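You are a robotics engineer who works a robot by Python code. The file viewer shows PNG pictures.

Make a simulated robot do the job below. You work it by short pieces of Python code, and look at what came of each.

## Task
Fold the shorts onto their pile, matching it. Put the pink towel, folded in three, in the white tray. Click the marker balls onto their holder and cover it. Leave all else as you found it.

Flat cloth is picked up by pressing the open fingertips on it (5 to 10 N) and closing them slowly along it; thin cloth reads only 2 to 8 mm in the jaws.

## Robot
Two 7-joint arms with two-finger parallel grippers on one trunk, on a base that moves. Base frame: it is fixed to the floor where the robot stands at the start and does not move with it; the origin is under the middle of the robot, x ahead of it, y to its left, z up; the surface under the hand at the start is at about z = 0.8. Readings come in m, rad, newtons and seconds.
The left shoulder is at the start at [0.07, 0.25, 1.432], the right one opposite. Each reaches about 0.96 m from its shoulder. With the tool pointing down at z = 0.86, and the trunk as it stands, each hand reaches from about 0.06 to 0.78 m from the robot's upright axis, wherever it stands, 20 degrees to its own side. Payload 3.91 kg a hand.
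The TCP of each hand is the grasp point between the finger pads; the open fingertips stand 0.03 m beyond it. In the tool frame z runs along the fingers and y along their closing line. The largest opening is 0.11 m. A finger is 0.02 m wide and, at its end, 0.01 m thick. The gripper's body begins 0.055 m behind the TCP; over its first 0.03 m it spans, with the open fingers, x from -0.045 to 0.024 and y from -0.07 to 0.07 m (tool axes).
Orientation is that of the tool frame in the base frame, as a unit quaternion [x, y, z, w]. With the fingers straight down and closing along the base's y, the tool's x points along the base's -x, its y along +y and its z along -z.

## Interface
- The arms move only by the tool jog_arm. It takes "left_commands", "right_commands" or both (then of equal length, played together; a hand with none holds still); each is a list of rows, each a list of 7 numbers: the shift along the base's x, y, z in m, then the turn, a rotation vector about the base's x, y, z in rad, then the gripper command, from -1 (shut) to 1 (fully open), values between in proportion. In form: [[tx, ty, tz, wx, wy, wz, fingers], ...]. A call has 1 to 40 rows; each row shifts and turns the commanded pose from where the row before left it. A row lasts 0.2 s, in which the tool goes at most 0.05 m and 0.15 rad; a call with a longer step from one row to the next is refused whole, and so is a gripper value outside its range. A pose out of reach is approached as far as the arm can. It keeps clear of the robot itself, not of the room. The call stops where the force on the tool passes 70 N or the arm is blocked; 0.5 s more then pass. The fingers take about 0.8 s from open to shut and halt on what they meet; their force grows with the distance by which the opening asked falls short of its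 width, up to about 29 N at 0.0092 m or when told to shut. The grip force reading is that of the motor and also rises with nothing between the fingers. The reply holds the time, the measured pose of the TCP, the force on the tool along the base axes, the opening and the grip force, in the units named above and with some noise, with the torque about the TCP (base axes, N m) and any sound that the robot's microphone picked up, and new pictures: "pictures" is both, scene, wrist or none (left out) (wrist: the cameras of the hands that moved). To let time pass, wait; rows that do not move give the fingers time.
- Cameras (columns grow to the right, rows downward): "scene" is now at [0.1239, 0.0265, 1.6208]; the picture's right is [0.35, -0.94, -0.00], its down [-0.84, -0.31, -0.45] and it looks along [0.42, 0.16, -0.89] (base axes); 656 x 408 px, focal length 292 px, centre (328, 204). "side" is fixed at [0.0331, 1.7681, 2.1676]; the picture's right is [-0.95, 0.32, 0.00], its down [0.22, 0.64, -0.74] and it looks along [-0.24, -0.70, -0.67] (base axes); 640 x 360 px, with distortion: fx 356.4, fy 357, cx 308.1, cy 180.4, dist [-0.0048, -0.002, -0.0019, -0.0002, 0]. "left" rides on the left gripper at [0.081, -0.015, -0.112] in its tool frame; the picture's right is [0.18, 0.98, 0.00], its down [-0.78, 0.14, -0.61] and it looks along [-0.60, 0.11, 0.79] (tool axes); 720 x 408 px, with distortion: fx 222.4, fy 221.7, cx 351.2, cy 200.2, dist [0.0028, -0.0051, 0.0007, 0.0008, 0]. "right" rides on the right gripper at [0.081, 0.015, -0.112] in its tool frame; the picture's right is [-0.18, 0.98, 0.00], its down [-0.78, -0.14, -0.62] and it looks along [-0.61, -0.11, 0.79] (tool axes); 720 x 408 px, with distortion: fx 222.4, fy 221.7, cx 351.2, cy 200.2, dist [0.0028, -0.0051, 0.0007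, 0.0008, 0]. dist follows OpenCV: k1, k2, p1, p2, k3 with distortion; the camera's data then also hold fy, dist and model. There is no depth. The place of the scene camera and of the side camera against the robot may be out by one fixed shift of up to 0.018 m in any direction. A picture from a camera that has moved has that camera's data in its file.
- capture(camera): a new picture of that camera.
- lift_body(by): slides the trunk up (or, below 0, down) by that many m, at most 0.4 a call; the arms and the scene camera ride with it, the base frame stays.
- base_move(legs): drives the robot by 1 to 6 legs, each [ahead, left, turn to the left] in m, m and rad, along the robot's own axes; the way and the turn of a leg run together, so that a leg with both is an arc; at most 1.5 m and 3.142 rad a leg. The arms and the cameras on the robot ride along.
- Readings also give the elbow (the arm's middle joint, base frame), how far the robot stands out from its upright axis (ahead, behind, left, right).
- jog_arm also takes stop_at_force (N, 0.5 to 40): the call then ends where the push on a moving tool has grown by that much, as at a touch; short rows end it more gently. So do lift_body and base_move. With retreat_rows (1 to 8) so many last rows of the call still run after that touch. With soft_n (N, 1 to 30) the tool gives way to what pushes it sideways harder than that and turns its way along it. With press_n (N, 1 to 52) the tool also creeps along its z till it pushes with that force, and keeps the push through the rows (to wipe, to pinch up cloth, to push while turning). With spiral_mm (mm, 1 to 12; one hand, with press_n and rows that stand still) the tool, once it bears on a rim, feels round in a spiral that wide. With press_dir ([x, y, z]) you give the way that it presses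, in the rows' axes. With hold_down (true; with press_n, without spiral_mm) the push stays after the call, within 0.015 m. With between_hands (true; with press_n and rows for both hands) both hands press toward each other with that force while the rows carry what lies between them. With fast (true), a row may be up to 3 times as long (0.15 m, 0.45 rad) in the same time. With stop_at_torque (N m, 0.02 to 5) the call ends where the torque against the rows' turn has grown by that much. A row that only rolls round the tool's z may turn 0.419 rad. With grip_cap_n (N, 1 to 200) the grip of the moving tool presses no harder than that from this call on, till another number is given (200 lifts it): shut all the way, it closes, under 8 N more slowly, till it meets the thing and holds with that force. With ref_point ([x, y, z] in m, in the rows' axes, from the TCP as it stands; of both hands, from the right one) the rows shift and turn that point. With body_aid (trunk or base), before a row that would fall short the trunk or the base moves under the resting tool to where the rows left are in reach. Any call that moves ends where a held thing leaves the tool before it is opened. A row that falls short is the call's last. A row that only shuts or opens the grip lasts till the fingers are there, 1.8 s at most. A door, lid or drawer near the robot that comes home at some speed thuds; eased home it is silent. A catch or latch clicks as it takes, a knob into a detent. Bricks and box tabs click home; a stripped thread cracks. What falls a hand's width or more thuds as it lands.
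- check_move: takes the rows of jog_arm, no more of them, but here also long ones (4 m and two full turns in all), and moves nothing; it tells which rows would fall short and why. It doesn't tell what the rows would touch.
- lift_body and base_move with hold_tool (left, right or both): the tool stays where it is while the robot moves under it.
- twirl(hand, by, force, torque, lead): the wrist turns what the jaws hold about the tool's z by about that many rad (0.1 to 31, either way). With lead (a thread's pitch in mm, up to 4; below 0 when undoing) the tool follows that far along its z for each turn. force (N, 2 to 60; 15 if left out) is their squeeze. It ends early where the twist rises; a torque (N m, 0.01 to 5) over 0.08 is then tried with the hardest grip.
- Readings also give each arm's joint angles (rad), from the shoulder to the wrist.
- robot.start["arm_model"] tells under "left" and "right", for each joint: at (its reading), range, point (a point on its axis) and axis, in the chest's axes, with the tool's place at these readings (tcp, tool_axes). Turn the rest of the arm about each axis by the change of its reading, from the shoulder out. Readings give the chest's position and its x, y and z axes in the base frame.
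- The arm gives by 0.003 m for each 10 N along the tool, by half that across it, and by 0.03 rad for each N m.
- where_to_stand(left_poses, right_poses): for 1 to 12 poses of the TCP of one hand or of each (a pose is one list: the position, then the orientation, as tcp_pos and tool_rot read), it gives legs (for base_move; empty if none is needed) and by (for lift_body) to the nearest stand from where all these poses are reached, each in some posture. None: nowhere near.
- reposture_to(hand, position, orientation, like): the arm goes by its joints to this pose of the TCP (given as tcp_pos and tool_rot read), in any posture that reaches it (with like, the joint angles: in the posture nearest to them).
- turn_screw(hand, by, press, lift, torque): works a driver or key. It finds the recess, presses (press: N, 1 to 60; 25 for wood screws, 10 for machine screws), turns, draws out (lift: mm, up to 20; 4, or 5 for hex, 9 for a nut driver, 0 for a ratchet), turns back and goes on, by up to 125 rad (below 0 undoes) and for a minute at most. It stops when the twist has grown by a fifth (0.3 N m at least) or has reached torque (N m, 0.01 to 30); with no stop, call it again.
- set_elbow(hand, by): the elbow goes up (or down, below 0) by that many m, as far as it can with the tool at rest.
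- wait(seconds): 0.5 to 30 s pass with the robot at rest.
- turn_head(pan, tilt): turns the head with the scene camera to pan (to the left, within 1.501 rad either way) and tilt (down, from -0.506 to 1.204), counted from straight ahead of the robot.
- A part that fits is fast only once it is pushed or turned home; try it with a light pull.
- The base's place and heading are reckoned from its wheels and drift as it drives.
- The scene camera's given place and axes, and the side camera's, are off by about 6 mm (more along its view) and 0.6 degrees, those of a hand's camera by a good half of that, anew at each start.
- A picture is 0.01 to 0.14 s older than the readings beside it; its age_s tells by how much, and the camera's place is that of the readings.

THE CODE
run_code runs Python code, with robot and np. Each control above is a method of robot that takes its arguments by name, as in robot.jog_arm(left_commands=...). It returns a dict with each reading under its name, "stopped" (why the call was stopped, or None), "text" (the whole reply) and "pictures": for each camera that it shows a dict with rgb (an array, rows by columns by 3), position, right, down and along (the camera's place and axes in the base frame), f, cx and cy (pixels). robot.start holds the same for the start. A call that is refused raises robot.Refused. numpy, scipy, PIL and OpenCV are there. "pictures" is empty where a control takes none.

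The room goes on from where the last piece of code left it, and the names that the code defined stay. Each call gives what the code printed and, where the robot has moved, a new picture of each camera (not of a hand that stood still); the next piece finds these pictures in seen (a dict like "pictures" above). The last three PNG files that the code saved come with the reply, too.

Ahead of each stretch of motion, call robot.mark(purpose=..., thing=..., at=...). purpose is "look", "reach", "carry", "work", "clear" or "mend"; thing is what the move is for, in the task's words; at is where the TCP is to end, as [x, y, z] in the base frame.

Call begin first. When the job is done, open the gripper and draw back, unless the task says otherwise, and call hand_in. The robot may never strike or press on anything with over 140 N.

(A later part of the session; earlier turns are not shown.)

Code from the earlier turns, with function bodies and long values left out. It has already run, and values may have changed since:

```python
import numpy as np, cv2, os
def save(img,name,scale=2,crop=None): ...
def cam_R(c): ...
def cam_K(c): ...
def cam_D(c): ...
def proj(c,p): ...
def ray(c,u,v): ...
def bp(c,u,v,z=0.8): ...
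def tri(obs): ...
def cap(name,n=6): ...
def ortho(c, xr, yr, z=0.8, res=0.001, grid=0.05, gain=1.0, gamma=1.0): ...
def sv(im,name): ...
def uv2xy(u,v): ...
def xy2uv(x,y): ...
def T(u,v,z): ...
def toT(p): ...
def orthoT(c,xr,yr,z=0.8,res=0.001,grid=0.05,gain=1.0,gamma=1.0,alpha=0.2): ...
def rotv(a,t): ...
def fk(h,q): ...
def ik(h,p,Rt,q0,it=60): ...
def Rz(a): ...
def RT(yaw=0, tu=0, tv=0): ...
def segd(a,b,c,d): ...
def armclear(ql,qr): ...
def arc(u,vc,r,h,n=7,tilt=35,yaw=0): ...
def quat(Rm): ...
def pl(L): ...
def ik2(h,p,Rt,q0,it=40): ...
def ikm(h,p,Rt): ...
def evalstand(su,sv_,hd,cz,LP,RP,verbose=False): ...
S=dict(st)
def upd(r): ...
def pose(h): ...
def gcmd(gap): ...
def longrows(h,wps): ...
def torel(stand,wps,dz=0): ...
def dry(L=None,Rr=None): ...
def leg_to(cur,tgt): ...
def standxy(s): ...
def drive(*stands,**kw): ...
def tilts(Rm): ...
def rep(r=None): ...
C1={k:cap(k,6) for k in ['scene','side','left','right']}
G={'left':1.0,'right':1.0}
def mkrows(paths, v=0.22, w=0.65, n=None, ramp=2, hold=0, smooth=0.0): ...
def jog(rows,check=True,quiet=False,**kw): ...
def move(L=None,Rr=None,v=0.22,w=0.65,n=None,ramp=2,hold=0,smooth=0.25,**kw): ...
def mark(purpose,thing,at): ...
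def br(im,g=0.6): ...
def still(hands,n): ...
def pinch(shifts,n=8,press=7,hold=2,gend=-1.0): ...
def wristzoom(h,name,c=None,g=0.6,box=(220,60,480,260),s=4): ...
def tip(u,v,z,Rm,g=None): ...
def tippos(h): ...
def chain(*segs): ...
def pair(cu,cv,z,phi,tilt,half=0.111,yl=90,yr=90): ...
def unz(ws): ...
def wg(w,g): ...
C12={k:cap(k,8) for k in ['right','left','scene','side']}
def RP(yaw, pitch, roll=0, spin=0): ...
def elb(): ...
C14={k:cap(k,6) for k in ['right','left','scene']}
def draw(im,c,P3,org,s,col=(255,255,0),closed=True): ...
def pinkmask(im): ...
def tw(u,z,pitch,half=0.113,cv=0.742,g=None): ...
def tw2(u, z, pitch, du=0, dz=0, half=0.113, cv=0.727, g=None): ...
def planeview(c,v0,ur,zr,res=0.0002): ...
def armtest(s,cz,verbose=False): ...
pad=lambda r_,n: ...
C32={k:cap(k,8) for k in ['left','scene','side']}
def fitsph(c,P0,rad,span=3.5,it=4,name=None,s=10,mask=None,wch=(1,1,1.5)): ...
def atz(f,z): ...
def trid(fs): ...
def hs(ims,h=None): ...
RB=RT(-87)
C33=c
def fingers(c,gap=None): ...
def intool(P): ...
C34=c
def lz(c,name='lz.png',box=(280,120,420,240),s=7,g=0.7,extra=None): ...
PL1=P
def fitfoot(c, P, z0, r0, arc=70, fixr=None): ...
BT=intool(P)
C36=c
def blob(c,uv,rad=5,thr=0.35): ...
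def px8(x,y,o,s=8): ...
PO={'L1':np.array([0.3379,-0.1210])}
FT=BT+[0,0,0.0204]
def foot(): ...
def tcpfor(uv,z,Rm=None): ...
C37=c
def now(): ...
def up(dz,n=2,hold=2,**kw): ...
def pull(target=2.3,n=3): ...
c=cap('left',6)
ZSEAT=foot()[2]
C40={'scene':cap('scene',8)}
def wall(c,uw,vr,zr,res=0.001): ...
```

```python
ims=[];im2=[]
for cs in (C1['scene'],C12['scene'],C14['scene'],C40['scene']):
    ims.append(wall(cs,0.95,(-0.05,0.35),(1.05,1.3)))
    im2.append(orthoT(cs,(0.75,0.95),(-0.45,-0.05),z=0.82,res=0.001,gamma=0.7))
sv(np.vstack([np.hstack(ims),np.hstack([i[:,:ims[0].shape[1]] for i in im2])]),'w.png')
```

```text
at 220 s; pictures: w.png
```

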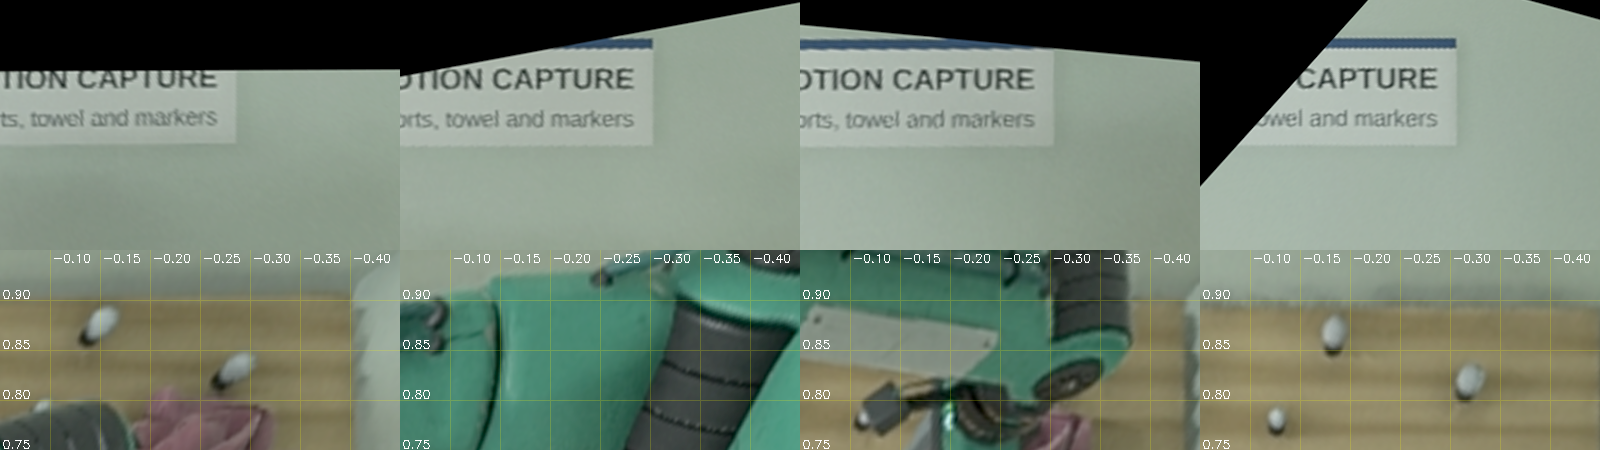

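```python
cs=cap('side',12)
g=cs['rgb'].astype(float).mean(2)[60:260,0:160]
g=np.clip((g-np.percentile(g[:100],1))/(np.percentile(g[:100],99.5)-np.percentile(g[:100],1)),0,1)*255
z=cv2.cvtColor(cv2.resize(g.astype(np.uint8),None,fx=5,fy=5,interpolation=cv2.INTER_CUBIC),cv2.COLOR_GRAY2RGB)
z2=cv2.resize(br(cs['rgb'],0.8)[60:260,0:160],None,fx=5,fy=5,interpolation=cv2.INTER_CUBIC)
sv(np.hstack([z,z2]),'sd.png')
sv(orthoT(C36,(-0.3,0.15),(-0.65,-0.2),z=0,res=0.0007,gamma=0.7),'fl.png')
Cside=cs
```

```text
at 220 s; pictures: sd.png, fl.png
```

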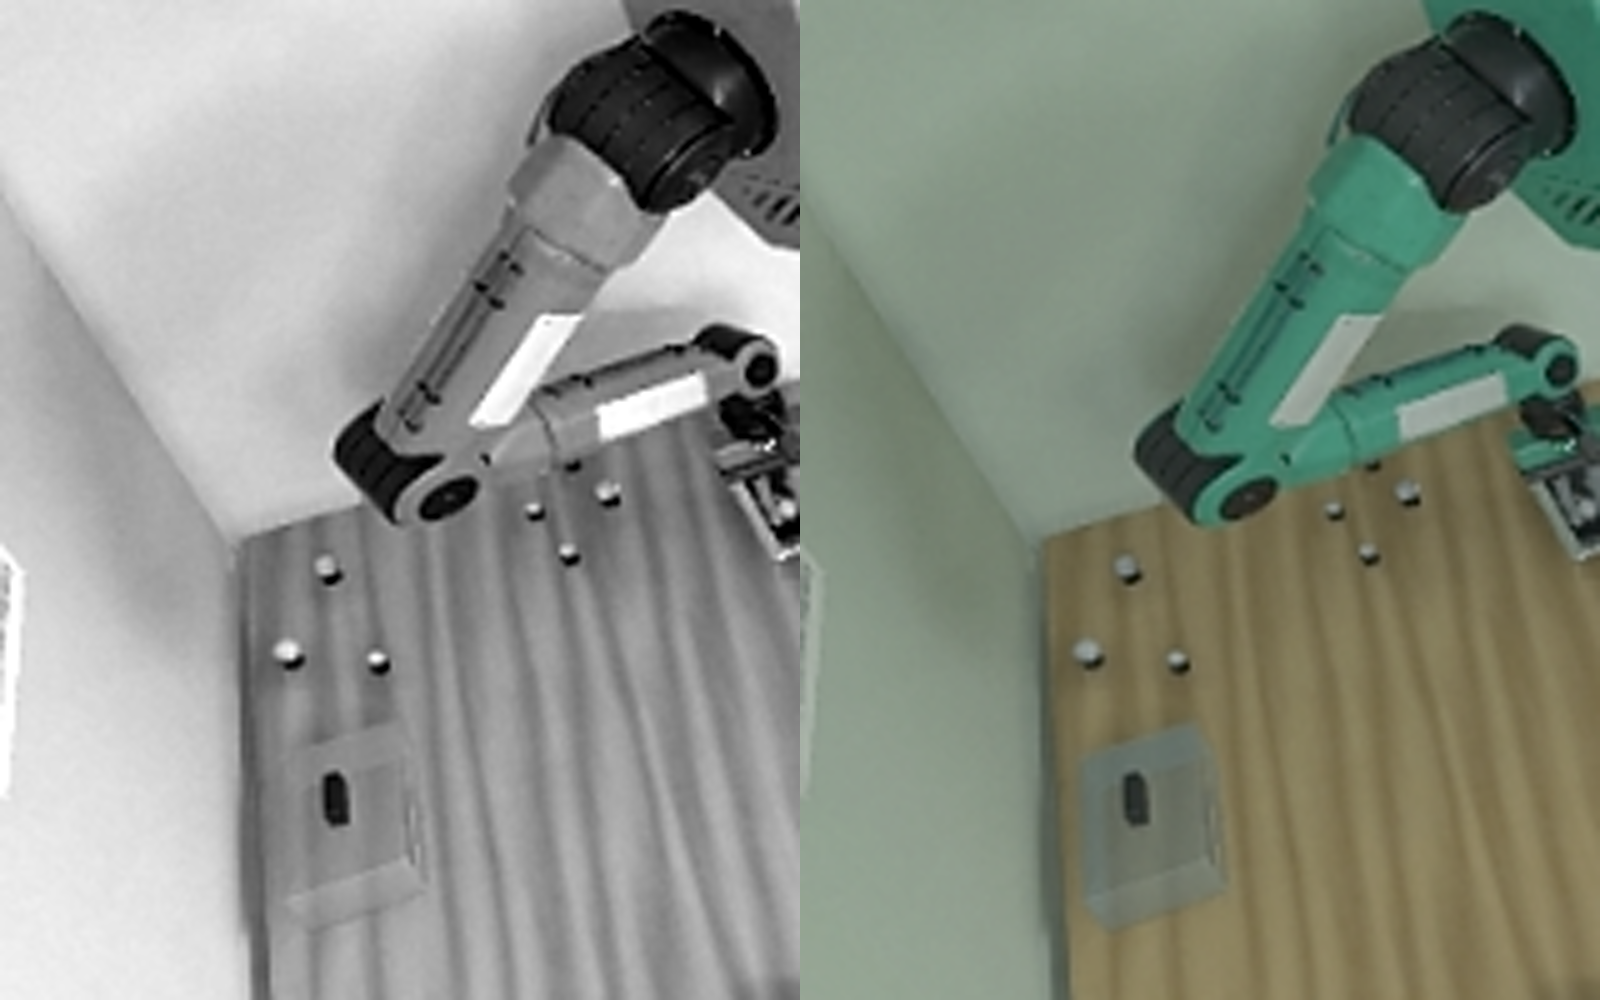

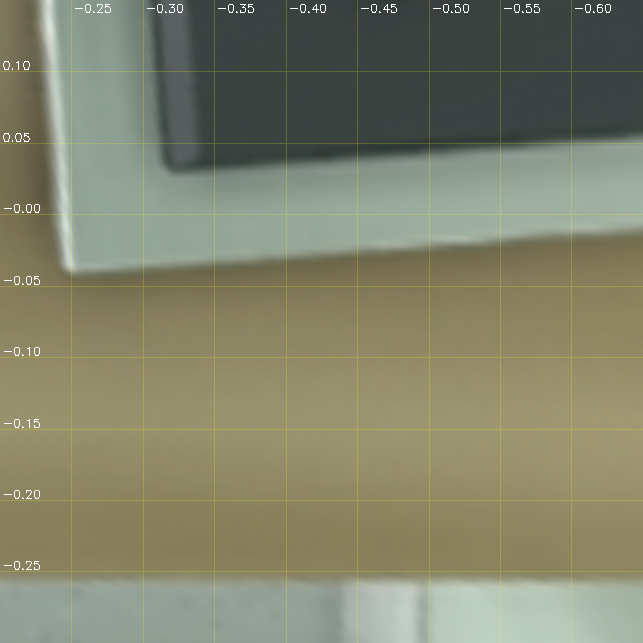

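```python
cs=C40['scene'];SC={}
sp={'L2':(526,290),'L3':(608,278),'S1':(516,342),'S2':(623,416),'S3':(675,374),'S4':(735,378),'L4':(693,417)}
for k,(x,y) in sp.items():
    z=0.817 if k[0]=='L' else 0.814;rad=0.0123 if k[0]=='L' else 0.008
    f=fitsph(cs,bp(cs,(x+.5)/2-.5,(y+.5)/2-.5,z),rad,span=2.0);SC[k]=toT(atz(f,z));print(k,SC[k].round(4),round(2*np.linalg.norm(atz(f,z)-f['pos'])*np.sin(f['a']),4))
ims=[];HB={}
for k in ['S1','L2','L3','S2']:
    fs=[]
    for nm,c_ in [('32',C32['left']),('36',C36),('37',C37)]:
        rad=0.0123 if k[0]=='L' else 0.008
        P0=T(SC[k][0]+0.0,SC[k][1]+0.011,SC[k][2]);q=proj(c_,P0)[0]
        if nm=='32' and k not in('S1','L2'): continue
        if not(12<q[0]<706 and 12<q[1]<396): continue
        f=fitsph(c_,P0,rad,span=4,it=5,s=5);fs.append(f);ims.append(f['im']);print('  ',k,nm,toT(atz(f,SC[k][2])).round(4),round(f['mad'],2))
    if len(fs)>1:
        P,e=trid(fs);print(k,toT(P).round(4),e,[round(2*np.linalg.norm(P-f['pos'])*np.sin(f['a']),4) for f in fs])
sv(hs(ims,200),'sph.png')
```

```text
L2 [ 0.871  -0.1828  0.817 ] 0.0197
L3 [ 0.8228 -0.3188  0.817 ] 0.0205
S1 [ 0.786  -0.1262  0.814 ] 0.0132
S2 [ 0.5775 -0.2136  0.814 ] 0.0119
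S3 [ 0.6004 -0.322   0.814 ] 0.0135
S4 [ 0.5466 -0.4     0.814 ] 0.012
L4 [ 0.5192 -0.3054  0.817 ] 0.0224
   S1 32 [ 0.7842 -0.1161  0.814 ] 0.02
   L2 32 [ 0.867  -0.1741  0.817 ] 0.12
   L2 36 [ 0.874  -0.1716  0.817 ] 0.27
L2 [ 0.863  -0.1696  0.8214] [np.float64(0.75), np.float64(0.75)] [np.float64(0.0225), np.float64(0.0218)]
   L3 36 [ 0.8173 -0.3071  0.817 ] 0.13
   L3 37 [ 0.8163 -0.3066  0.817 ] 0.19
L3 [ 0.8208 -0.3089  0.8156] [np.float64(0.01), np.float64(0.01)] [np.float64(0.0223), np.float64(0.0215)]
   S2 36 [ 0.5743 -0.2017  0.814 ] 0.12
   S2 37 [ 0.5738 -0.2016  0.814 ] 0.12
S2 [ 0.5755 -0.2026  0.813 ] [np.float64(0.15), np.float64(0.15)] [np.float64(0.0148), np.float64(0.0153)]
at 220 s; pictures: sph.png
```

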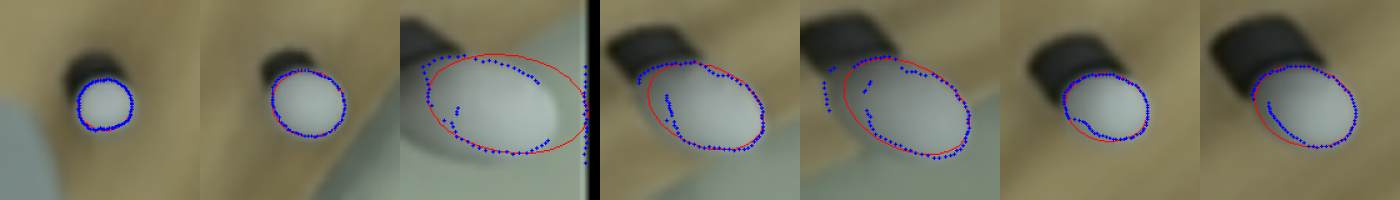

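```python
BL={'L2':(0.867,-0.173),'L3':(0.819,-0.308),'L4':(0.516,-0.2945),'S1':(0.784,-0.116),'S2':(0.5745,-0.202),'S3':(0.5975,-0.311),'S4':(0.5435,-0.389)}
SP={'L':dict(rad=0.01236,z=0.8169,h=0.0204,tz=0.0188,hov=0.044,pre=0.033,rel=0.036,name='large marker ball'),
    'S':dict(rad=0.0079,z=0.814,h=0.0175,tz=0.018,hov=0.038,pre=0.026,rel=0.030,name='small marker ball')}
def fl(rows): return [[float(x) for x in q] for q in rows]
def brief(r):
    ex=[l for l in r['text'].split('\n') if l.startswith(('heard','stopped in','cut','row'))]
    p,Rm=pose('left');print('t',S['clock'],toT(p).round(4),tilts(Rm),'gap',S['left_finger_gap'],'gf',S['left_grip_force'],'F',toT(np.array(S['left_contact_force'])).round(1),'elbow',toT(np.array(S['left_elbow'])).round(2),ex,S.get('stopped') or '')
def release(kind,dz=0.042):
    p,Rm=pose('left');g=gcmd(SP[kind]['rel']);mark('clear',SP[kind]['name'],p+[0,0,dz]);G['left']=g
    rows=mkrows({'left':[(p+[0,0,dz],Rm,g)]},v=0.12,ramp=1)
    r=jog({'left':[[0,0,0,0,0,0,g]]+rows['left']},quiet=True);brief(r)
def tcpball(P,kind,Rm): return np.array(P)-Rm@[0,0,SP[kind]['tz']]
def hover(k,Rm,via=(),dz=0.045,v=0.22):
    kind=k[0];s=SP[kind];tg=tcpball(T(*BL[k],s['z']),kind,Rm);mark('reach',s['name'],tg)
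    r=move(L=list(via)+[(tg+[0,0,dz],Rm,gcmd(s['hov']))],v=v,hold=1,quiet=True);brief(r)
    c=cap('left',6);f=fitsph(c,T(*BL[k],s['z']),s['rad'],span=5,it=5,s=8)
    P=atz(f,s['z']);print(k,toT(P).round(4),'dia',round(2*np.linalg.norm(P-f['pos'])*np.sin(f['a']),4),'mad',round(f['mad'],2),'tool',intool(P).round(4))
    return c,f,P
release('L')
C41=cap('left',6)
tg=tcpball(T(*BL['L4'],0.8169),'L',RB)
C42,FH,PH=hover('L4',RB,via=[(tg*0.75+0.25*pose('left')[0]+[0,0,0.06],RB)])
sv(hs([lz(C41,None,g=0.6),lz(C42,None,box=(280,100,420,220)),FH['im']],560),'lz.png')
```

```text
t 221.2 [ 0.3377 -0.1206  0.8971] [-86.9   0.2  -0. ] gap 0.0359 gf 0.1 F [-0.1 -0.2 -0.3] elbow [0.65 0.07 1.16] [] 
t 223.3 [ 0.5161 -0.2948  0.8806] [-86.9   0.1  -0.2] gap 0.0421 gf 0.1 F [-0.2 -0.1 -0.1] elbow [0.67 0.01 1.22] [] 
L4 [ 0.5185 -0.2942  0.8169] dia 0.0245 mad 0.09 tool [0.0004 0.0021 0.0637]
at 223 s; pictures: scene, left, side, lz.png
```

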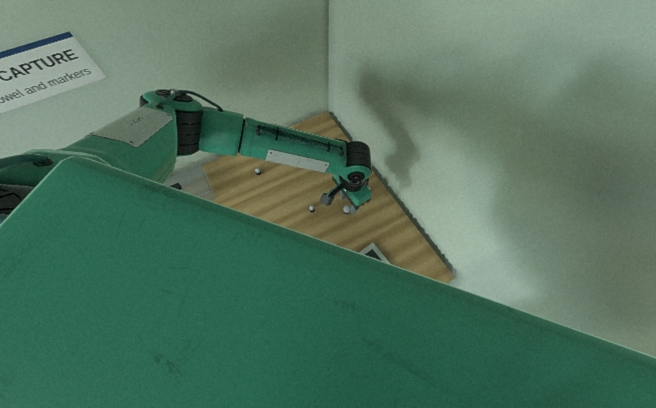

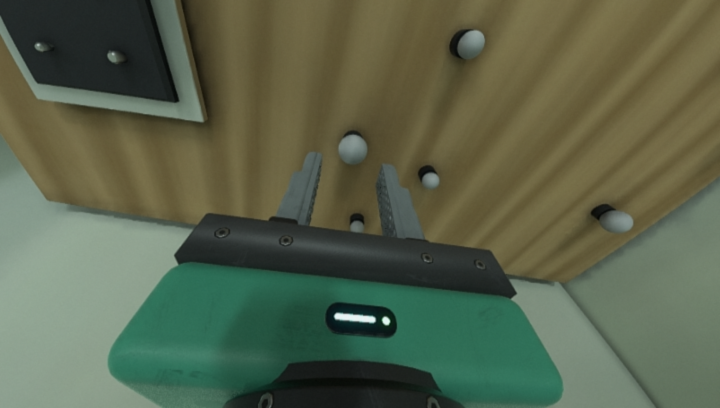

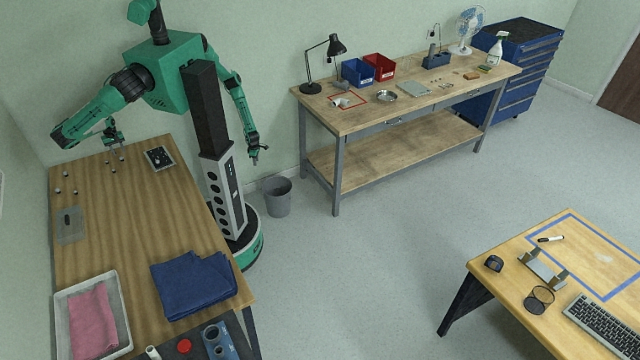

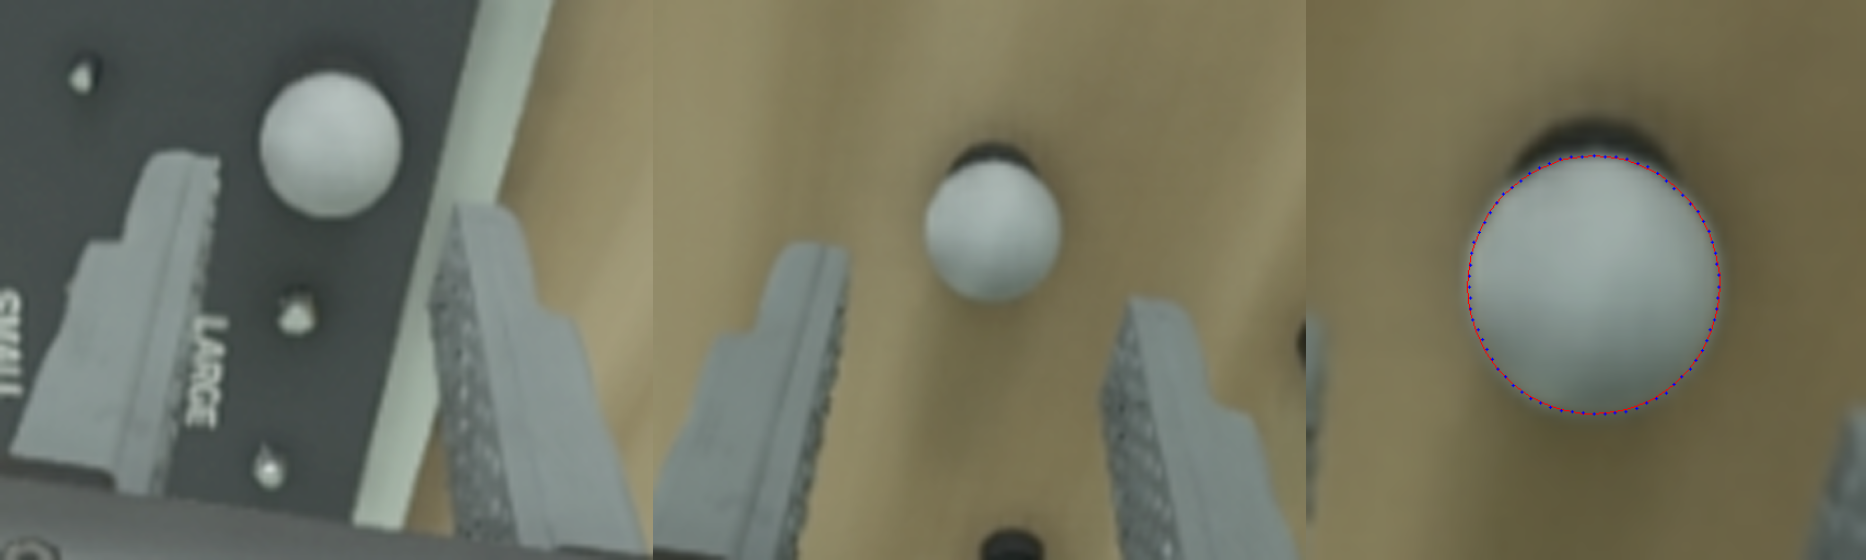

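```python
def grasp(k,Rm,FH,PH):
    global BT,FT,AX
    kind=k[0];s=SP[kind];tg=tcpball(PH,kind,Rm)
    r=move(L=[(tg+[0,0,0.022],Rm,gcmd(s['hov'])),(tg+[0,0,0.002],Rm,gcmd(s['pre']+0.002))],v=0.08,hold=1,quiet=True);brief(r)
    c=cap('left',6);f=fitsph(c,PH,s['rad'],s=8);P,e=trid([FH,f])
    print('  tri',toT(P).round(4),e,'dia',round(2*np.linalg.norm(P-f['pos'])*np.sin(f['a']),4),'tool',intool(P).round(4),'mad',round(f['mad'],2))
    if abs(P[2]-s['z'])>0.005: print('  height odd, using nominal');P=atz(f,s['z'])
    p,Rn=pose('left');d=tcpball(P,kind,Rn)-p-Rn[:,1]*0.0002
    assert np.linalg.norm(d)<0.008,d
    r=jog({'left':fl([[*(d/2),0,0,0,gcmd(s['pre']-0.001)],[*(d/2),0,0,0,gcmd(s['pre']-0.004)],[0,0,0,0,0,0,gcmd(s['pre']-0.007)],[0,0,0,0,0,0,-1]])},grip_cap_n=26,quiet=True);brief(r)
    c2=cap('left',6);f2=fitsph(c2,P,s['rad'],span=2.5,s=8);P2=atz(f2,P[2]);p,Rn=pose('left')
    BT=intool(P);BT[1]=0.0001;AX=Rn.T@[0,0,-1];FT=BT+s['h']*AX
    print('  held',intool(P2).round(4),'BT',BT.round(4),'FT',FT.round(4),'uv',f2['uv'].round(2))
    return c,f,c2,f2
stepL=np.array([0.0038,-0.04785]);stepS=np.array([-0.0476,-0.0038])
for i in range(4):
    for kind,o in(('L',0),('S',1)):
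        if (kind,i)!=('L',0): PO[kind+str(i+1)]=PO['L1']+i*stepL+o*stepS
ZH=0.8205
def seepost(c,k,rad=None):
    q=proj(c,T(*PO[k],ZH))[0];D=np.linalg.norm(T(*PO[k],ZH)-c['position']);rad=rad or (0.0058 if k[0]=='L' else 0.005)/D*222
    q2=blob(c,q,rad);return toT(bp(c,*q2,ZH))[:2],np.array(q2)
for c_,ks in((C36,['L1','L3','S1','S2']),(C37,['L2','S1','S2']),(C41,['L2','L3','S1']),(C42,['L4','S4'])):
    print([(k,((seepost(c_,k)[0]-PO[k])*1000).round(1).tolist()) for k in ks])
def overpost(k,Rm,via=(),h=0.864,v=0.22):
    mark('carry',SP[k[0]]['name'],tcpfor(PO[k],ZSEAT,Rm))
    r=move(L=list(via)+[(tcpfor(PO[k],h,Rm),Rm)],v=v,hold=1,quiet=True);brief(r)
    c=cap('left',8);p,Rn=pose('left');f=fitsph(c,p+Rn@BT,SP[k[0]]['rad'],span=2.5,s=8)
    uv,q=seepost(c,k);print('  post',k,uv.round(4),'off',((uv-PO[k])*1000).round(1),'foot',foot().round(4),'ball uv',f['uv'].round(2))
    z=lz(c,None,g=0.6,box=(280,110,420,230));cv2.drawMarker(z,tuple(np.round((q-[280,110]+.5)*7-.5).astype(int)),(255,0,0),cv2.MARKER_CROSS,30,1)
    return c,uv,z
g=grasp('L4',RB,FH,PH)
assert 0.02<S['left_finger_gap']<0.026
p,_=pose('left')
C43,uvp,z=overpost('L4',RB,via=[(p+[0,0,0.045],RB),(0.5*(p+tcpfor(PO['L4'],0.864))*[1,1,0]+[0,0,0.912],RB)],v=0.18)
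sv(hs([g[1]['im'],g[3]['im'],z],700),'lz.png')
```

```text
[('L1', [0.0, -0.3]), ('L3', [-0.0, 0.0]), ('S1', [0.5, -0.2]), ('S2', [0.6, -0.3])]
[('L2', [0.0, -0.5]), ('S1', [0.2, -0.4]), ('S2', [0.1, -0.3])]
[('L2', [0.2, -0.6]), ('L3', [-0.7, 0.4]), ('S1', [0.4, -0.5])]
[('L4', [-0.2, -0.3]), ('S4', [0.9, -0.1])]
t 224.7 [ 0.5185 -0.2939  0.8378] [-86.9   0.   -0. ] gap 0.0351 gf 0.0 F [-0.1 -0.3  0. ] elbow [0.66 0.   1.2 ] [] 
  tri [ 0.5186 -0.2948  0.8156] [np.float64(0.07), np.float64(0.07)] dia 0.0247 tool [-0.0009  0.0001  0.0222] mad 0.18
t 226.0 [ 0.518  -0.2943  0.8345] [-86.9   0.    0.2] gap 0.0231 gf 17.6 F [-0.2 -0.4 -0.1] elbow [0.66 0.   1.2 ] [] 
  held [-0.0006  0.0003  0.0189] BT [-0.0006  0.0001  0.0189] FT [-0.0006  0.0002  0.0393] uv [349.9  178.04]
t 228.2 [ 0.3492 -0.2638  0.9032] [-87.2   0.    0.2] gap 0.0229 gf 24.9 F [ 0.1 -0.3 -0.2] elbow [ 0.62 -0.03  1.18] [] 
  post L4 [ 0.3495 -0.2644] off [ 0.2 -0.3] foot [ 0.3493 -0.2644  0.8639] ball uv [349.91 177.99]
at 228 s; pictures: scene, left, side
```

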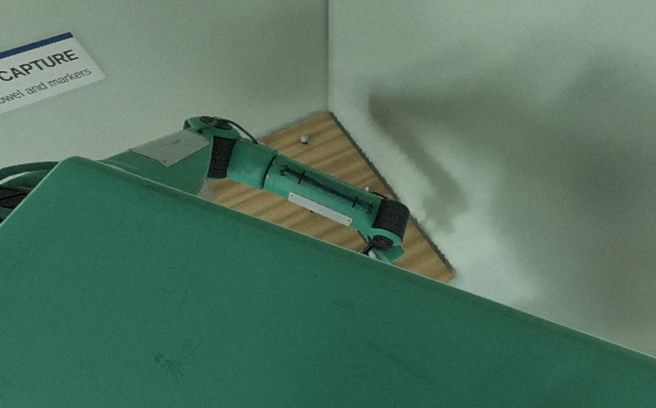

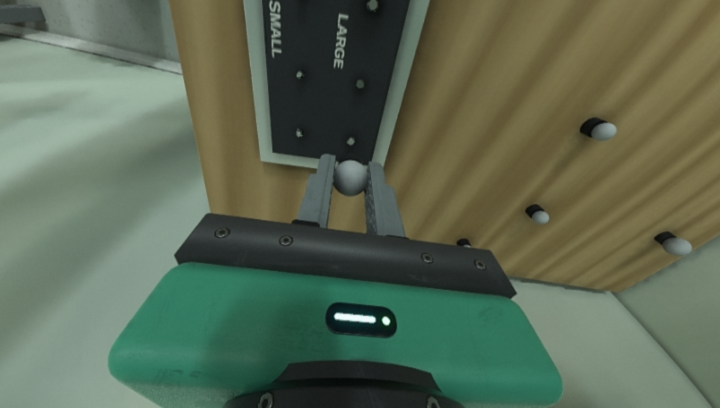

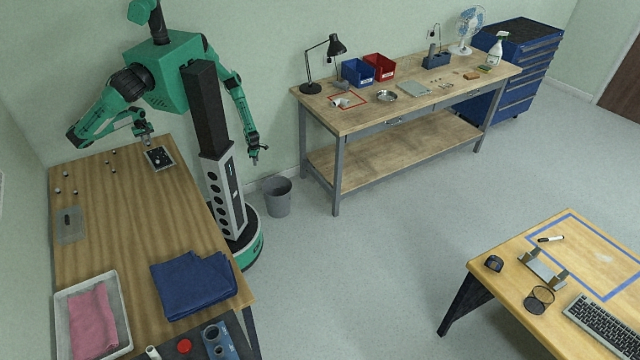

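```python
def seat(k,uv,Rm,pn=18):
    r=move(L=[(tcpfor(uv,0.831,Rm),Rm)],v=0.08,ramp=1,hold=1,quiet=True)
    f0=foot();e=T(*(uv-f0[:2]),0);print('  above',f0.round(4))
    assert np.linalg.norm(e)<0.002
    dz=f0[2]-ZSEAT+0.002;n=6
    r=jog({'left':fl([[e[0],e[1],-dz/n,0,0,0,-1]]+[[0,0,-dz/n,0,0,0,-1]]*(n-1))},stop_at_force=5,quiet=True);brief(r);print('  foot',foot().round(4))
    snapped='snap' in r['text']
    if foot()[2]>ZSEAT+0.0045: print('  NOT DOWN');return False
    mark('work',SP[k[0]]['name'],tcpfor(uv,ZSEAT,Rm))
    r=jog(still(['left'],5),press_n=pn,press_dir=[0,0,-1],quiet=True);brief(r);print('  foot',foot().round(4))
    snapped|='snap' in r['text']
    if not snapped: print('  NO SNAP');return False
    z0=foot()[2];pull();ok=foot()[2]-z0<0.0005 and S['left_contact_force'][2]<-1.2
    print('  holds',ok);return ok
sv(hs([g[1]['im'],g[3]['im'],z],450),'a.png')
ok=seat('L4',uvp+[0,0.0003],RB)
c=cap('left',6);C44=c;lz(c,g=0.6,s=5);
```

```text
above [ 0.3495 -0.2642  0.8311]
t 231.3 [ 0.3491 -0.2637  0.8552] [-87.2  -0.2  -0.3] gap 0.0229 gf 25.5 F [-0.2 -0.2  0. ] elbow [ 0.61 -0.03  1.16] ["stopped in row 6 (left hand): the force on the tool changed by as much as was asked; the commanded pose now lies on the row's line, as far along as the tool got"] stopped in row 6 (left hand): the force on the tool changed by as much as was asked; the commanded pose now lies on the row's line, as far along as the tool got
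  foot [ 0.3495 -0.2644  0.8159]
t 232.4 [ 0.3491 -0.2637  0.8536] [-87.1  -0.3  -0.1] gap 0.0229 gf 25.1 F [-0.1  2.3 17.4] elbow [ 0.61 -0.03  1.16] ['heard: snap'] 
  foot [ 0.3494 -0.2645  0.8143]
  pull [-0.1  0.3  6.4] F [-2.4 -1.3  1.1] mean [-2.27, -1.35, 1.16] foot [ 0.3494 -0.2644  0.8144] [] t 233.5
  holds False
at 234 s; pictures: scene, left, side, a.png, lz.png
```

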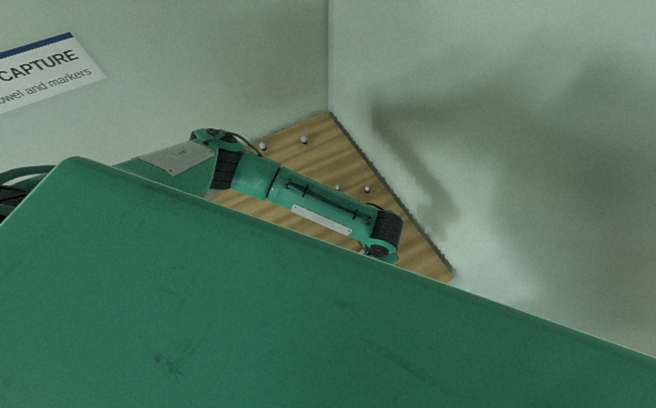

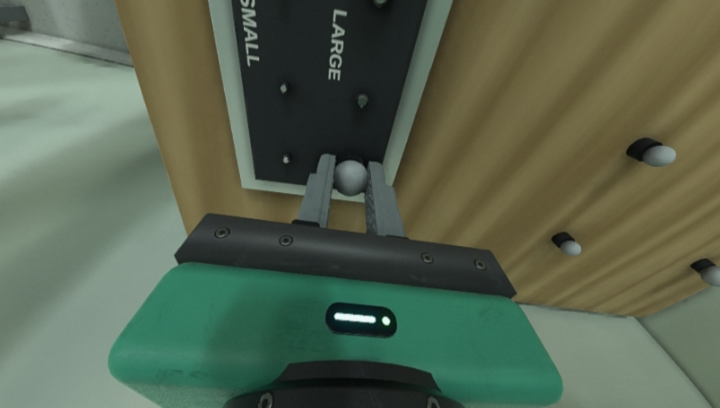

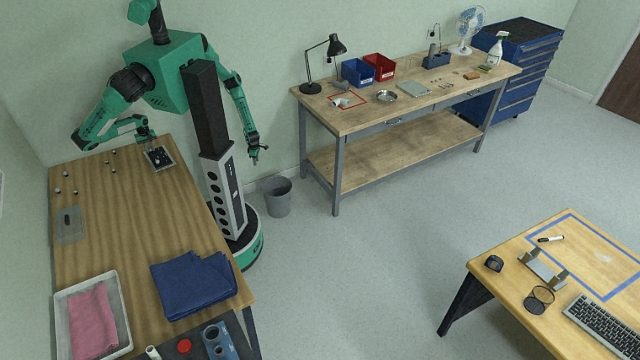

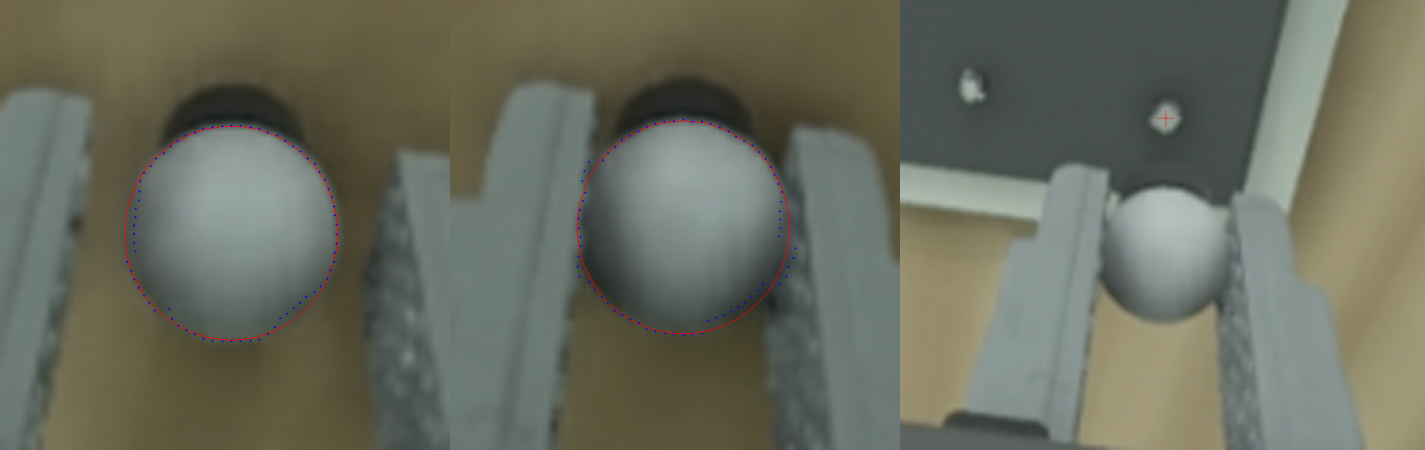

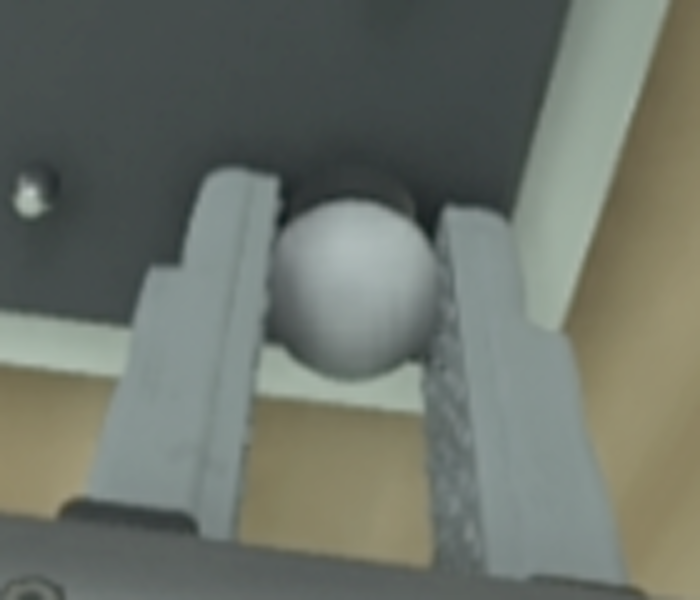

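```python
def pull(target=2.6,k=0.00035):
    z0=foot()[2]
    for i in range(3):
        F=np.array(S['left_contact_force']);d=np.array([F[0]*0.00008,F[1]*0.00008,(F[2]+0.2+target)*k]);n=3 if d[2]>0.003 else 1
        r=jog({'left':[[*map(float,d/n),0,0,0,G['left']]]*n+[[0,0,0,0,0,0,G['left']]]*2},quiet=True,check=False)
        ex=[l for l in r['text'].split('\n') if l.startswith(('heard','stopped:'))]
        print('  pull',(d*1000).round(1),'F',toT(np.array(S['left_contact_force'])).round(1),'foot',foot().round(4),ex,'t',S['clock'])
        if S['left_contact_force'][2]<-1.5 or foot()[2]-z0>0.0005: break
    return r
pull();
```

```text
pull [-0.2 -0.1  1.4] F [ 0.4 -1.4 -3.9] foot [ 0.3497 -0.2643  0.8144] [] t 234.2
at 234 s; pictures: scene, side
```

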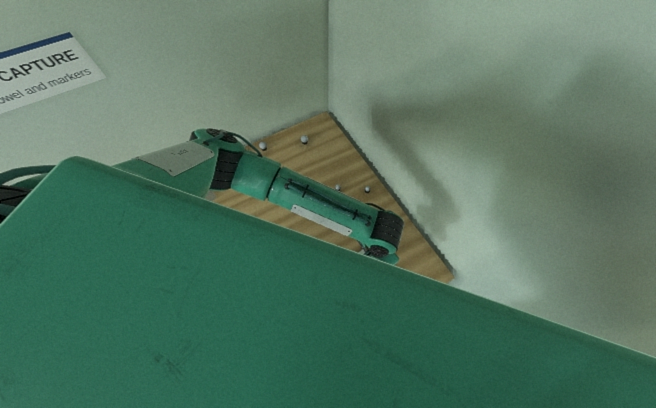

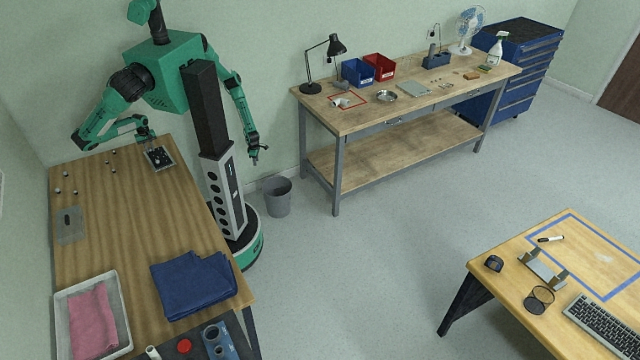

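```python
PO['L4']=foot()[:2];ZS={'L1':0.8158,'L4':foot()[2]}
release('L');C45=cap('left',6)
tg=tcpball(T(*BL['L3'],0.8165),'L',RB);p,_=pose('left')
C46,FH,PH=hover('L3',RB,via=[((0.15*tg+0.85*p)*[1,1,0]+[0,0,0.912],RB),((0.9*tg+0.1*p)*[1,1,0]+[0,0,0.905],RB)])
sv(hs([lz(C45,None,g=0.6),lz(C46,None,box=(280,100,420,220)),FH['im']],450),'a.png')
```

```text
t 235.6 [ 0.3494 -0.2636  0.8968] [-87.1  -0.2  -0.2] gap 0.0359 gf 0.0 F [-0.3 -0.1 -0.3] elbow [ 0.62 -0.03  1.17] [] 
t 239.4 [ 0.8191 -0.3079  0.8809] [-87.1  -0.2   0. ] gap 0.0439 gf 0.0 F [-0.1 -0.3  0. ] elbow [ 0.69 -0.01  1.25] [] 
L3 [ 0.8219 -0.3107  0.8169] dia 0.0243 mad 0.06 tool [-0.0028  0.0028  0.064 ]
at 239 s; pictures: scene, left, side, a.png
```

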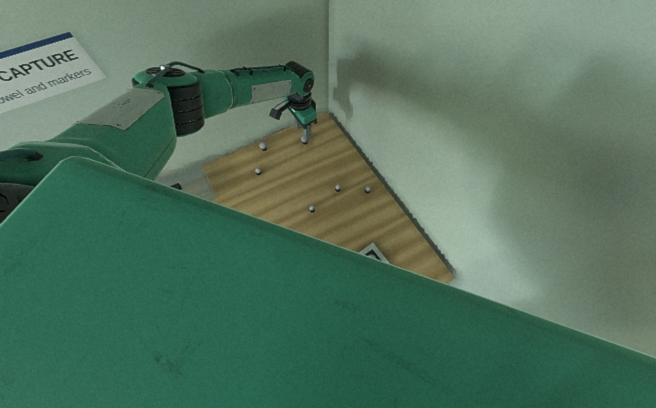

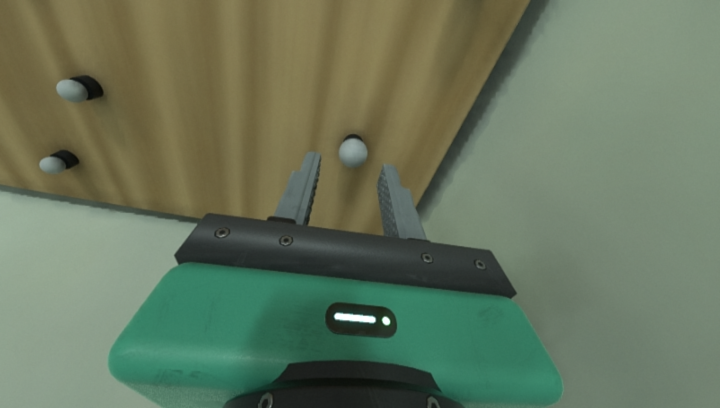

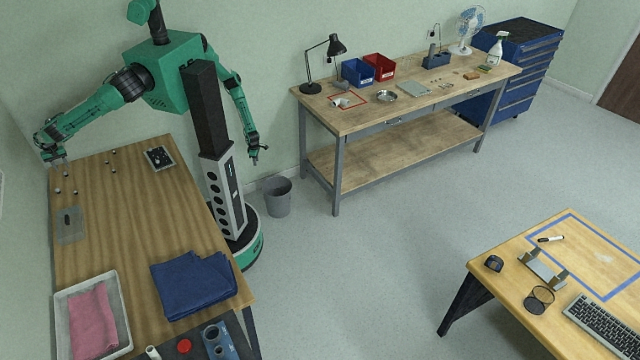

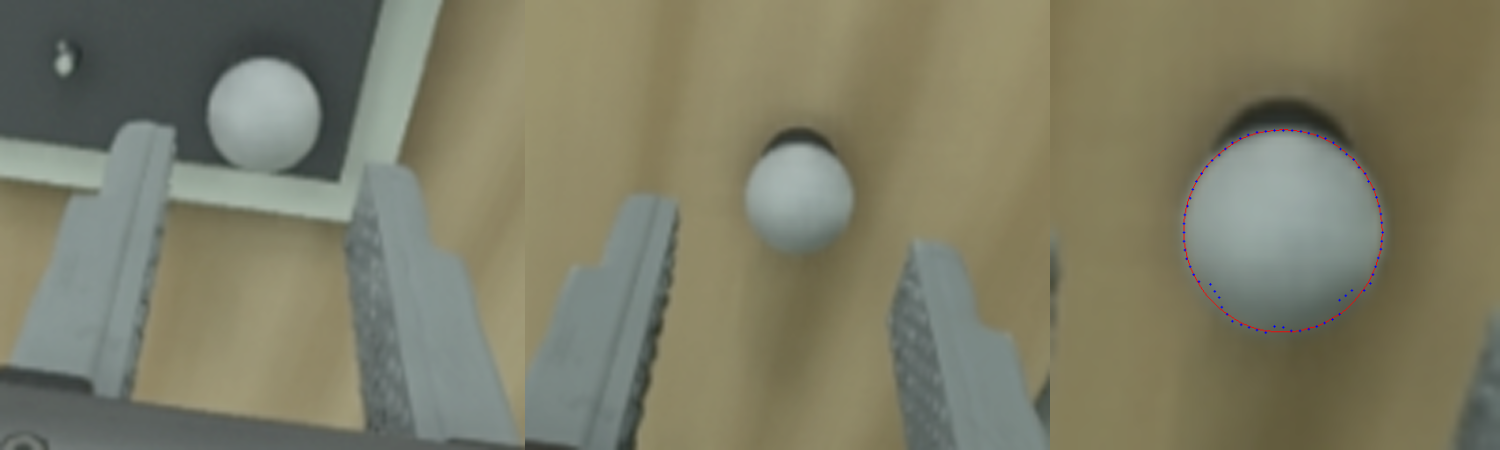

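```python
g=grasp('L3',RB,FH,PH)
assert 0.02<S['left_finger_gap']<0.026
PO['L3']=PO['L1']+(PO['L4']-PO['L1'])*2/3;PO['L2']=PO['L1']+(PO['L4']-PO['L1'])/3
def carryvia(k,Rm,Rg=None,zt=0.922):
    p,Rn=pose('left');tg=tcpfor(PO[k],0.864,Rm);Rg=Rm if Rg is None else Rg
    return [(p+[0,0,0.04]+0.01*(tg-p)*[1,1,0],Rg),((0.2*tg+0.8*p)*[1,1,0]+[0,0,zt-0.01],Rg),((0.9*tg+0.1*p)*[1,1,0]+[0,0,zt],Rm)]
C47,uvp,z=overpost('L3',RB,via=carryvia('L3',RB),v=0.21)
sv(hs([g[1]['im'],g[3]['im'],z],450),'a.png')
```

```text
t 241.1 [ 0.8218 -0.3112  0.8367] [-86.7   0.1   0.2] gap 0.0341 gf 0.0 F [-0.1 -0.3  0. ] elbow [ 0.65 -0.04  1.22] [] 
  tri [ 0.8227 -0.3135  0.811 ] [np.float64(0.05), np.float64(0.05)] dia 0.0245 tool [-0.0024  0.0009  0.0257] mad 0.23
  height odd, using nominal
t 242.7 [ 0.8219 -0.3096  0.8365] [-86.9   0.2  -0. ] gap 0.0229 gf 25.5 F [-0.3 -0.4  0.4] elbow [ 0.66 -0.04  1.22] [] 
  held [-0.0006  0.0001  0.0196] BT [-0.0004  0.0001  0.0196] FT [-0.0005  0.0001  0.04  ] uv [349.73 177.38]
t 246.6 [ 0.3459 -0.2161  0.9045] [-86.9   0.3   0.2] gap 0.0229 gf 25.6 F [-0.1 -0.4 -0.1] elbow [0.63 0.   1.17] [] 
  post L3 [ 0.3457 -0.2162] off [-0.   0.2] foot [ 0.3459 -0.2164  0.8645] ball uv [349.71 177.21]
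at 247 s; pictures: scene, left, side, a.png
```

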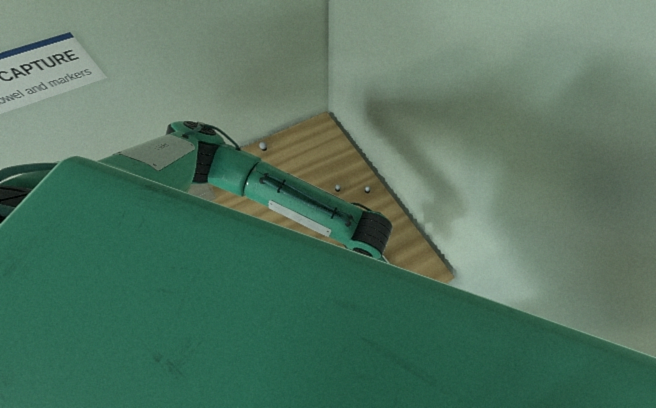

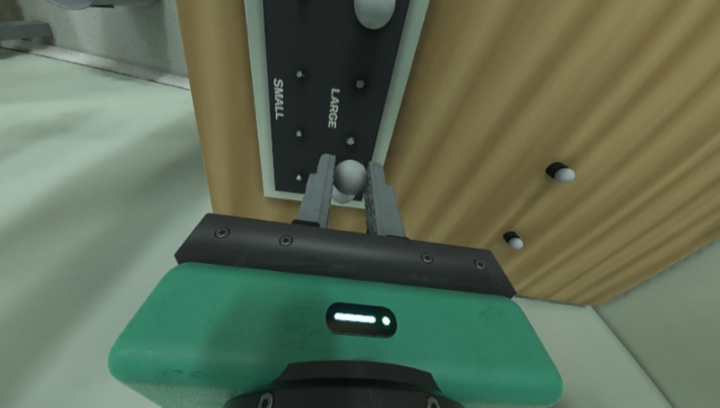

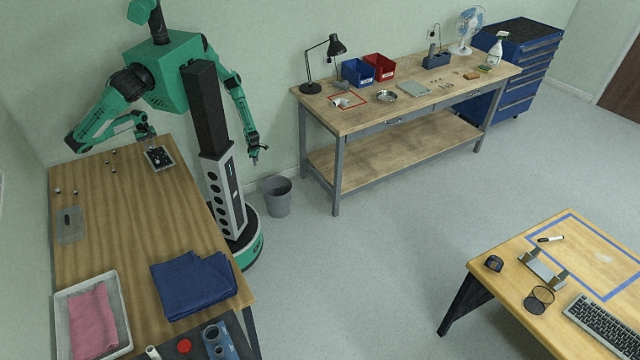

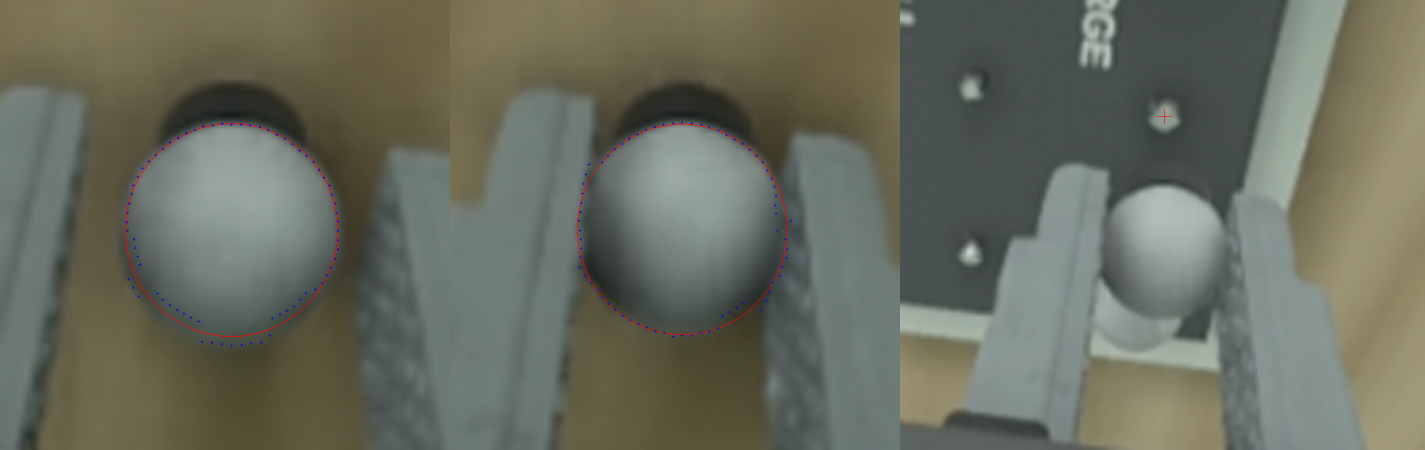

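```python
def fitsph2(c,P0,rad,span=3.0,it=4,s=8,mode='wood',mask=None):
    c2=dict(c);im=c['rgb'].astype(float)
    if mode=='wood':
        g=np.clip((im[...,2]-0.60*im[...,0])*3.2+20,0,255)
        g=255*(g/255)**0.8
    c2['rgb']=np.repeat(g[...,None],3,2).astype(np.uint8)
    return fitsph(c2,P0,rad,span=span,it=it,s=s,mask=mask)
ims=[]
for nm,(ca,cb,P0) in {'L1':(C33,C34,PL1),'L3':(C46,g[0],PH)}.items():
    fa=fitsph2(ca,P0,0.0124);fb=fitsph2(cb,P0,0.0124);P,e=trid([fa,fb]);ims+=[fa['im'],fb['im']]
    print(nm,toT(P).round(4),e,[round(2*np.linalg.norm(P-f['pos'])*np.sin(f['a']),4) for f in(fa,fb)],fa['mad'],fb['mad'])
    print('   foot',fitfoot(cb,P,P[2]-0.0204,0.0092,60,0.0092),fitfoot(ca,P,P[2]-0.0204,0.0092,45,0.0092))
for nm,c_ in(('L1',C36),('L1',C37),('L4',C43),('L4',C44),('L3',C47)):
    f=fitsph(c_,bp(c_,349.8,177.7,c_['position'][2]-0.131),0.0124,span=2.5,mask=lambda d:abs(d[1])>0.6*np.hypot(*d));print(nm,f['uv'].round(2),round(f['a']*222.4,2),round(f['mad'],2));ims.append(f['im'])
sv(np.vstack([hs(ims[:4],300)[:,:1200],hs(ims[5:],300)[:,:1200]]),'a.png')
```

```text
L1 [ 0.642  -0.0052  0.8157] [np.float64(0.1), np.float64(0.1)] [np.float64(0.0251), np.float64(0.0249)] 0.10224381618406923 0.19473475275893937
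   foot (array([ 0.7948, -0.7851, -0.    ]), np.float64(0.06)) (array([7.951e-01, 9.300e-03, 1.000e-04]), np.float64(0.04))
L3 [ 0.8223 -0.312   0.8145] [np.float64(0.0), np.float64(0.0)] [np.float64(0.025), np.float64(0.0248)] 0.016001162093020424 0.12129830689594856
   foot (array([ 7.94e-01,  9.20e-03, -1.00e-04]), np.float64(0.06)) (array([ 0.7938,  0.0092, -0.    ]), np.float64(0.05))
L1 [349.81 177.69] 17.97 0.07
L1 [349.83 177.68] 17.98 0.1
L4 [349.92 177.97] 17.83 0.1
L4 [349.99 178.02] 17.86 0.11
L3 [349.64 177.18] 17.51 0.06
at 247 s; pictures: a.png
```

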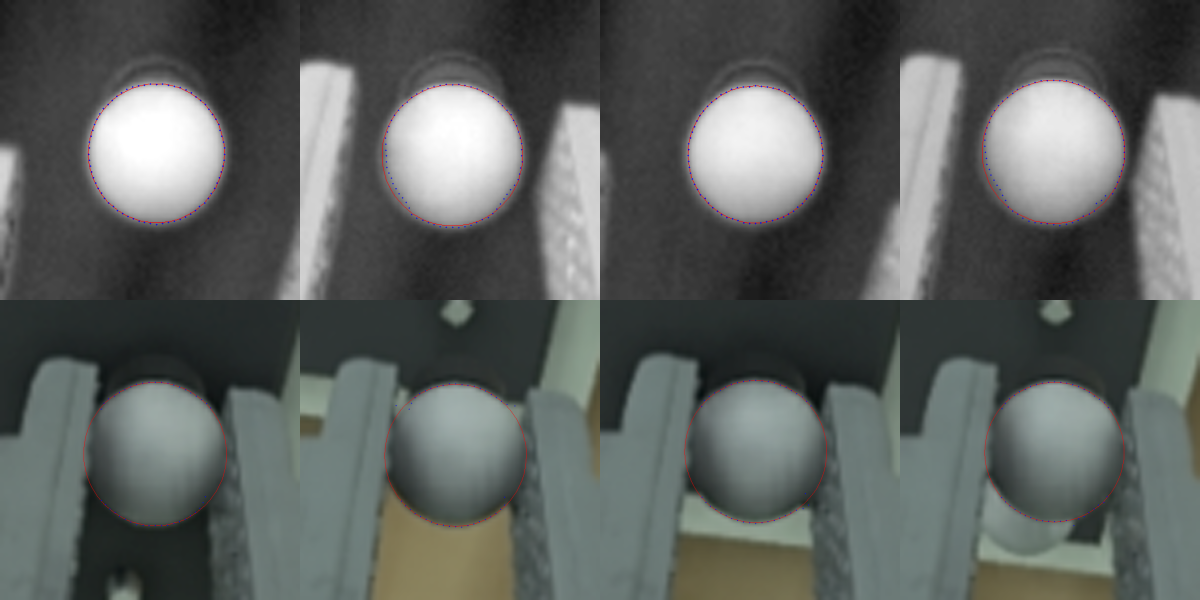

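```python
BT=np.array([-0.0015,0.0001,0.0215]);FT=BT+0.0204*AX;ZSEAT=0.8145
SP['L']['z']=0.8152;SP['L']['rad']=0.0125;SP['L']['tz']=0.0195
ok=seat('L3',uvp,RB)
c=cap('left',6);C48=c;lz(c,g=0.6,s=5);
```

```text
above [ 0.346  -0.2161  0.8304]
t 249.6 [ 0.3454 -0.2144  0.8582] [-86.9   0.1  -0.1] gap 0.0229 gf 25.4 F [-0.6 -0.2  1. ] elbow [0.62 0.01 1.16] ["stopped in row 6 (left hand): the force on the tool changed by as much as was asked; the commanded pose now lies on the row's line, as far along as the tool got"] stopped in row 6 (left hand): the force on the tool changed by as much as was asked; the commanded pose now lies on the row's line, as far along as the tool got
  foot [ 0.3456 -0.2159  0.8163]
t 250.7 [ 0.3453 -0.2148  0.8569] [-86.9   0.1  -0.1] gap 0.0229 gf 25.6 F [ 0.6  3.7 19.3] elbow [0.62 0.01 1.16] ['heard: snap'] 
  foot [ 0.3456 -0.2162  0.815 ]
  pull [-0.   0.3  7.7] F [-1.9  0.3 -4.2] foot [ 0.3456 -0.2161  0.815 ] [] t 251.8
  holds True
at 252 s; pictures: scene, left, side, lz.png
```

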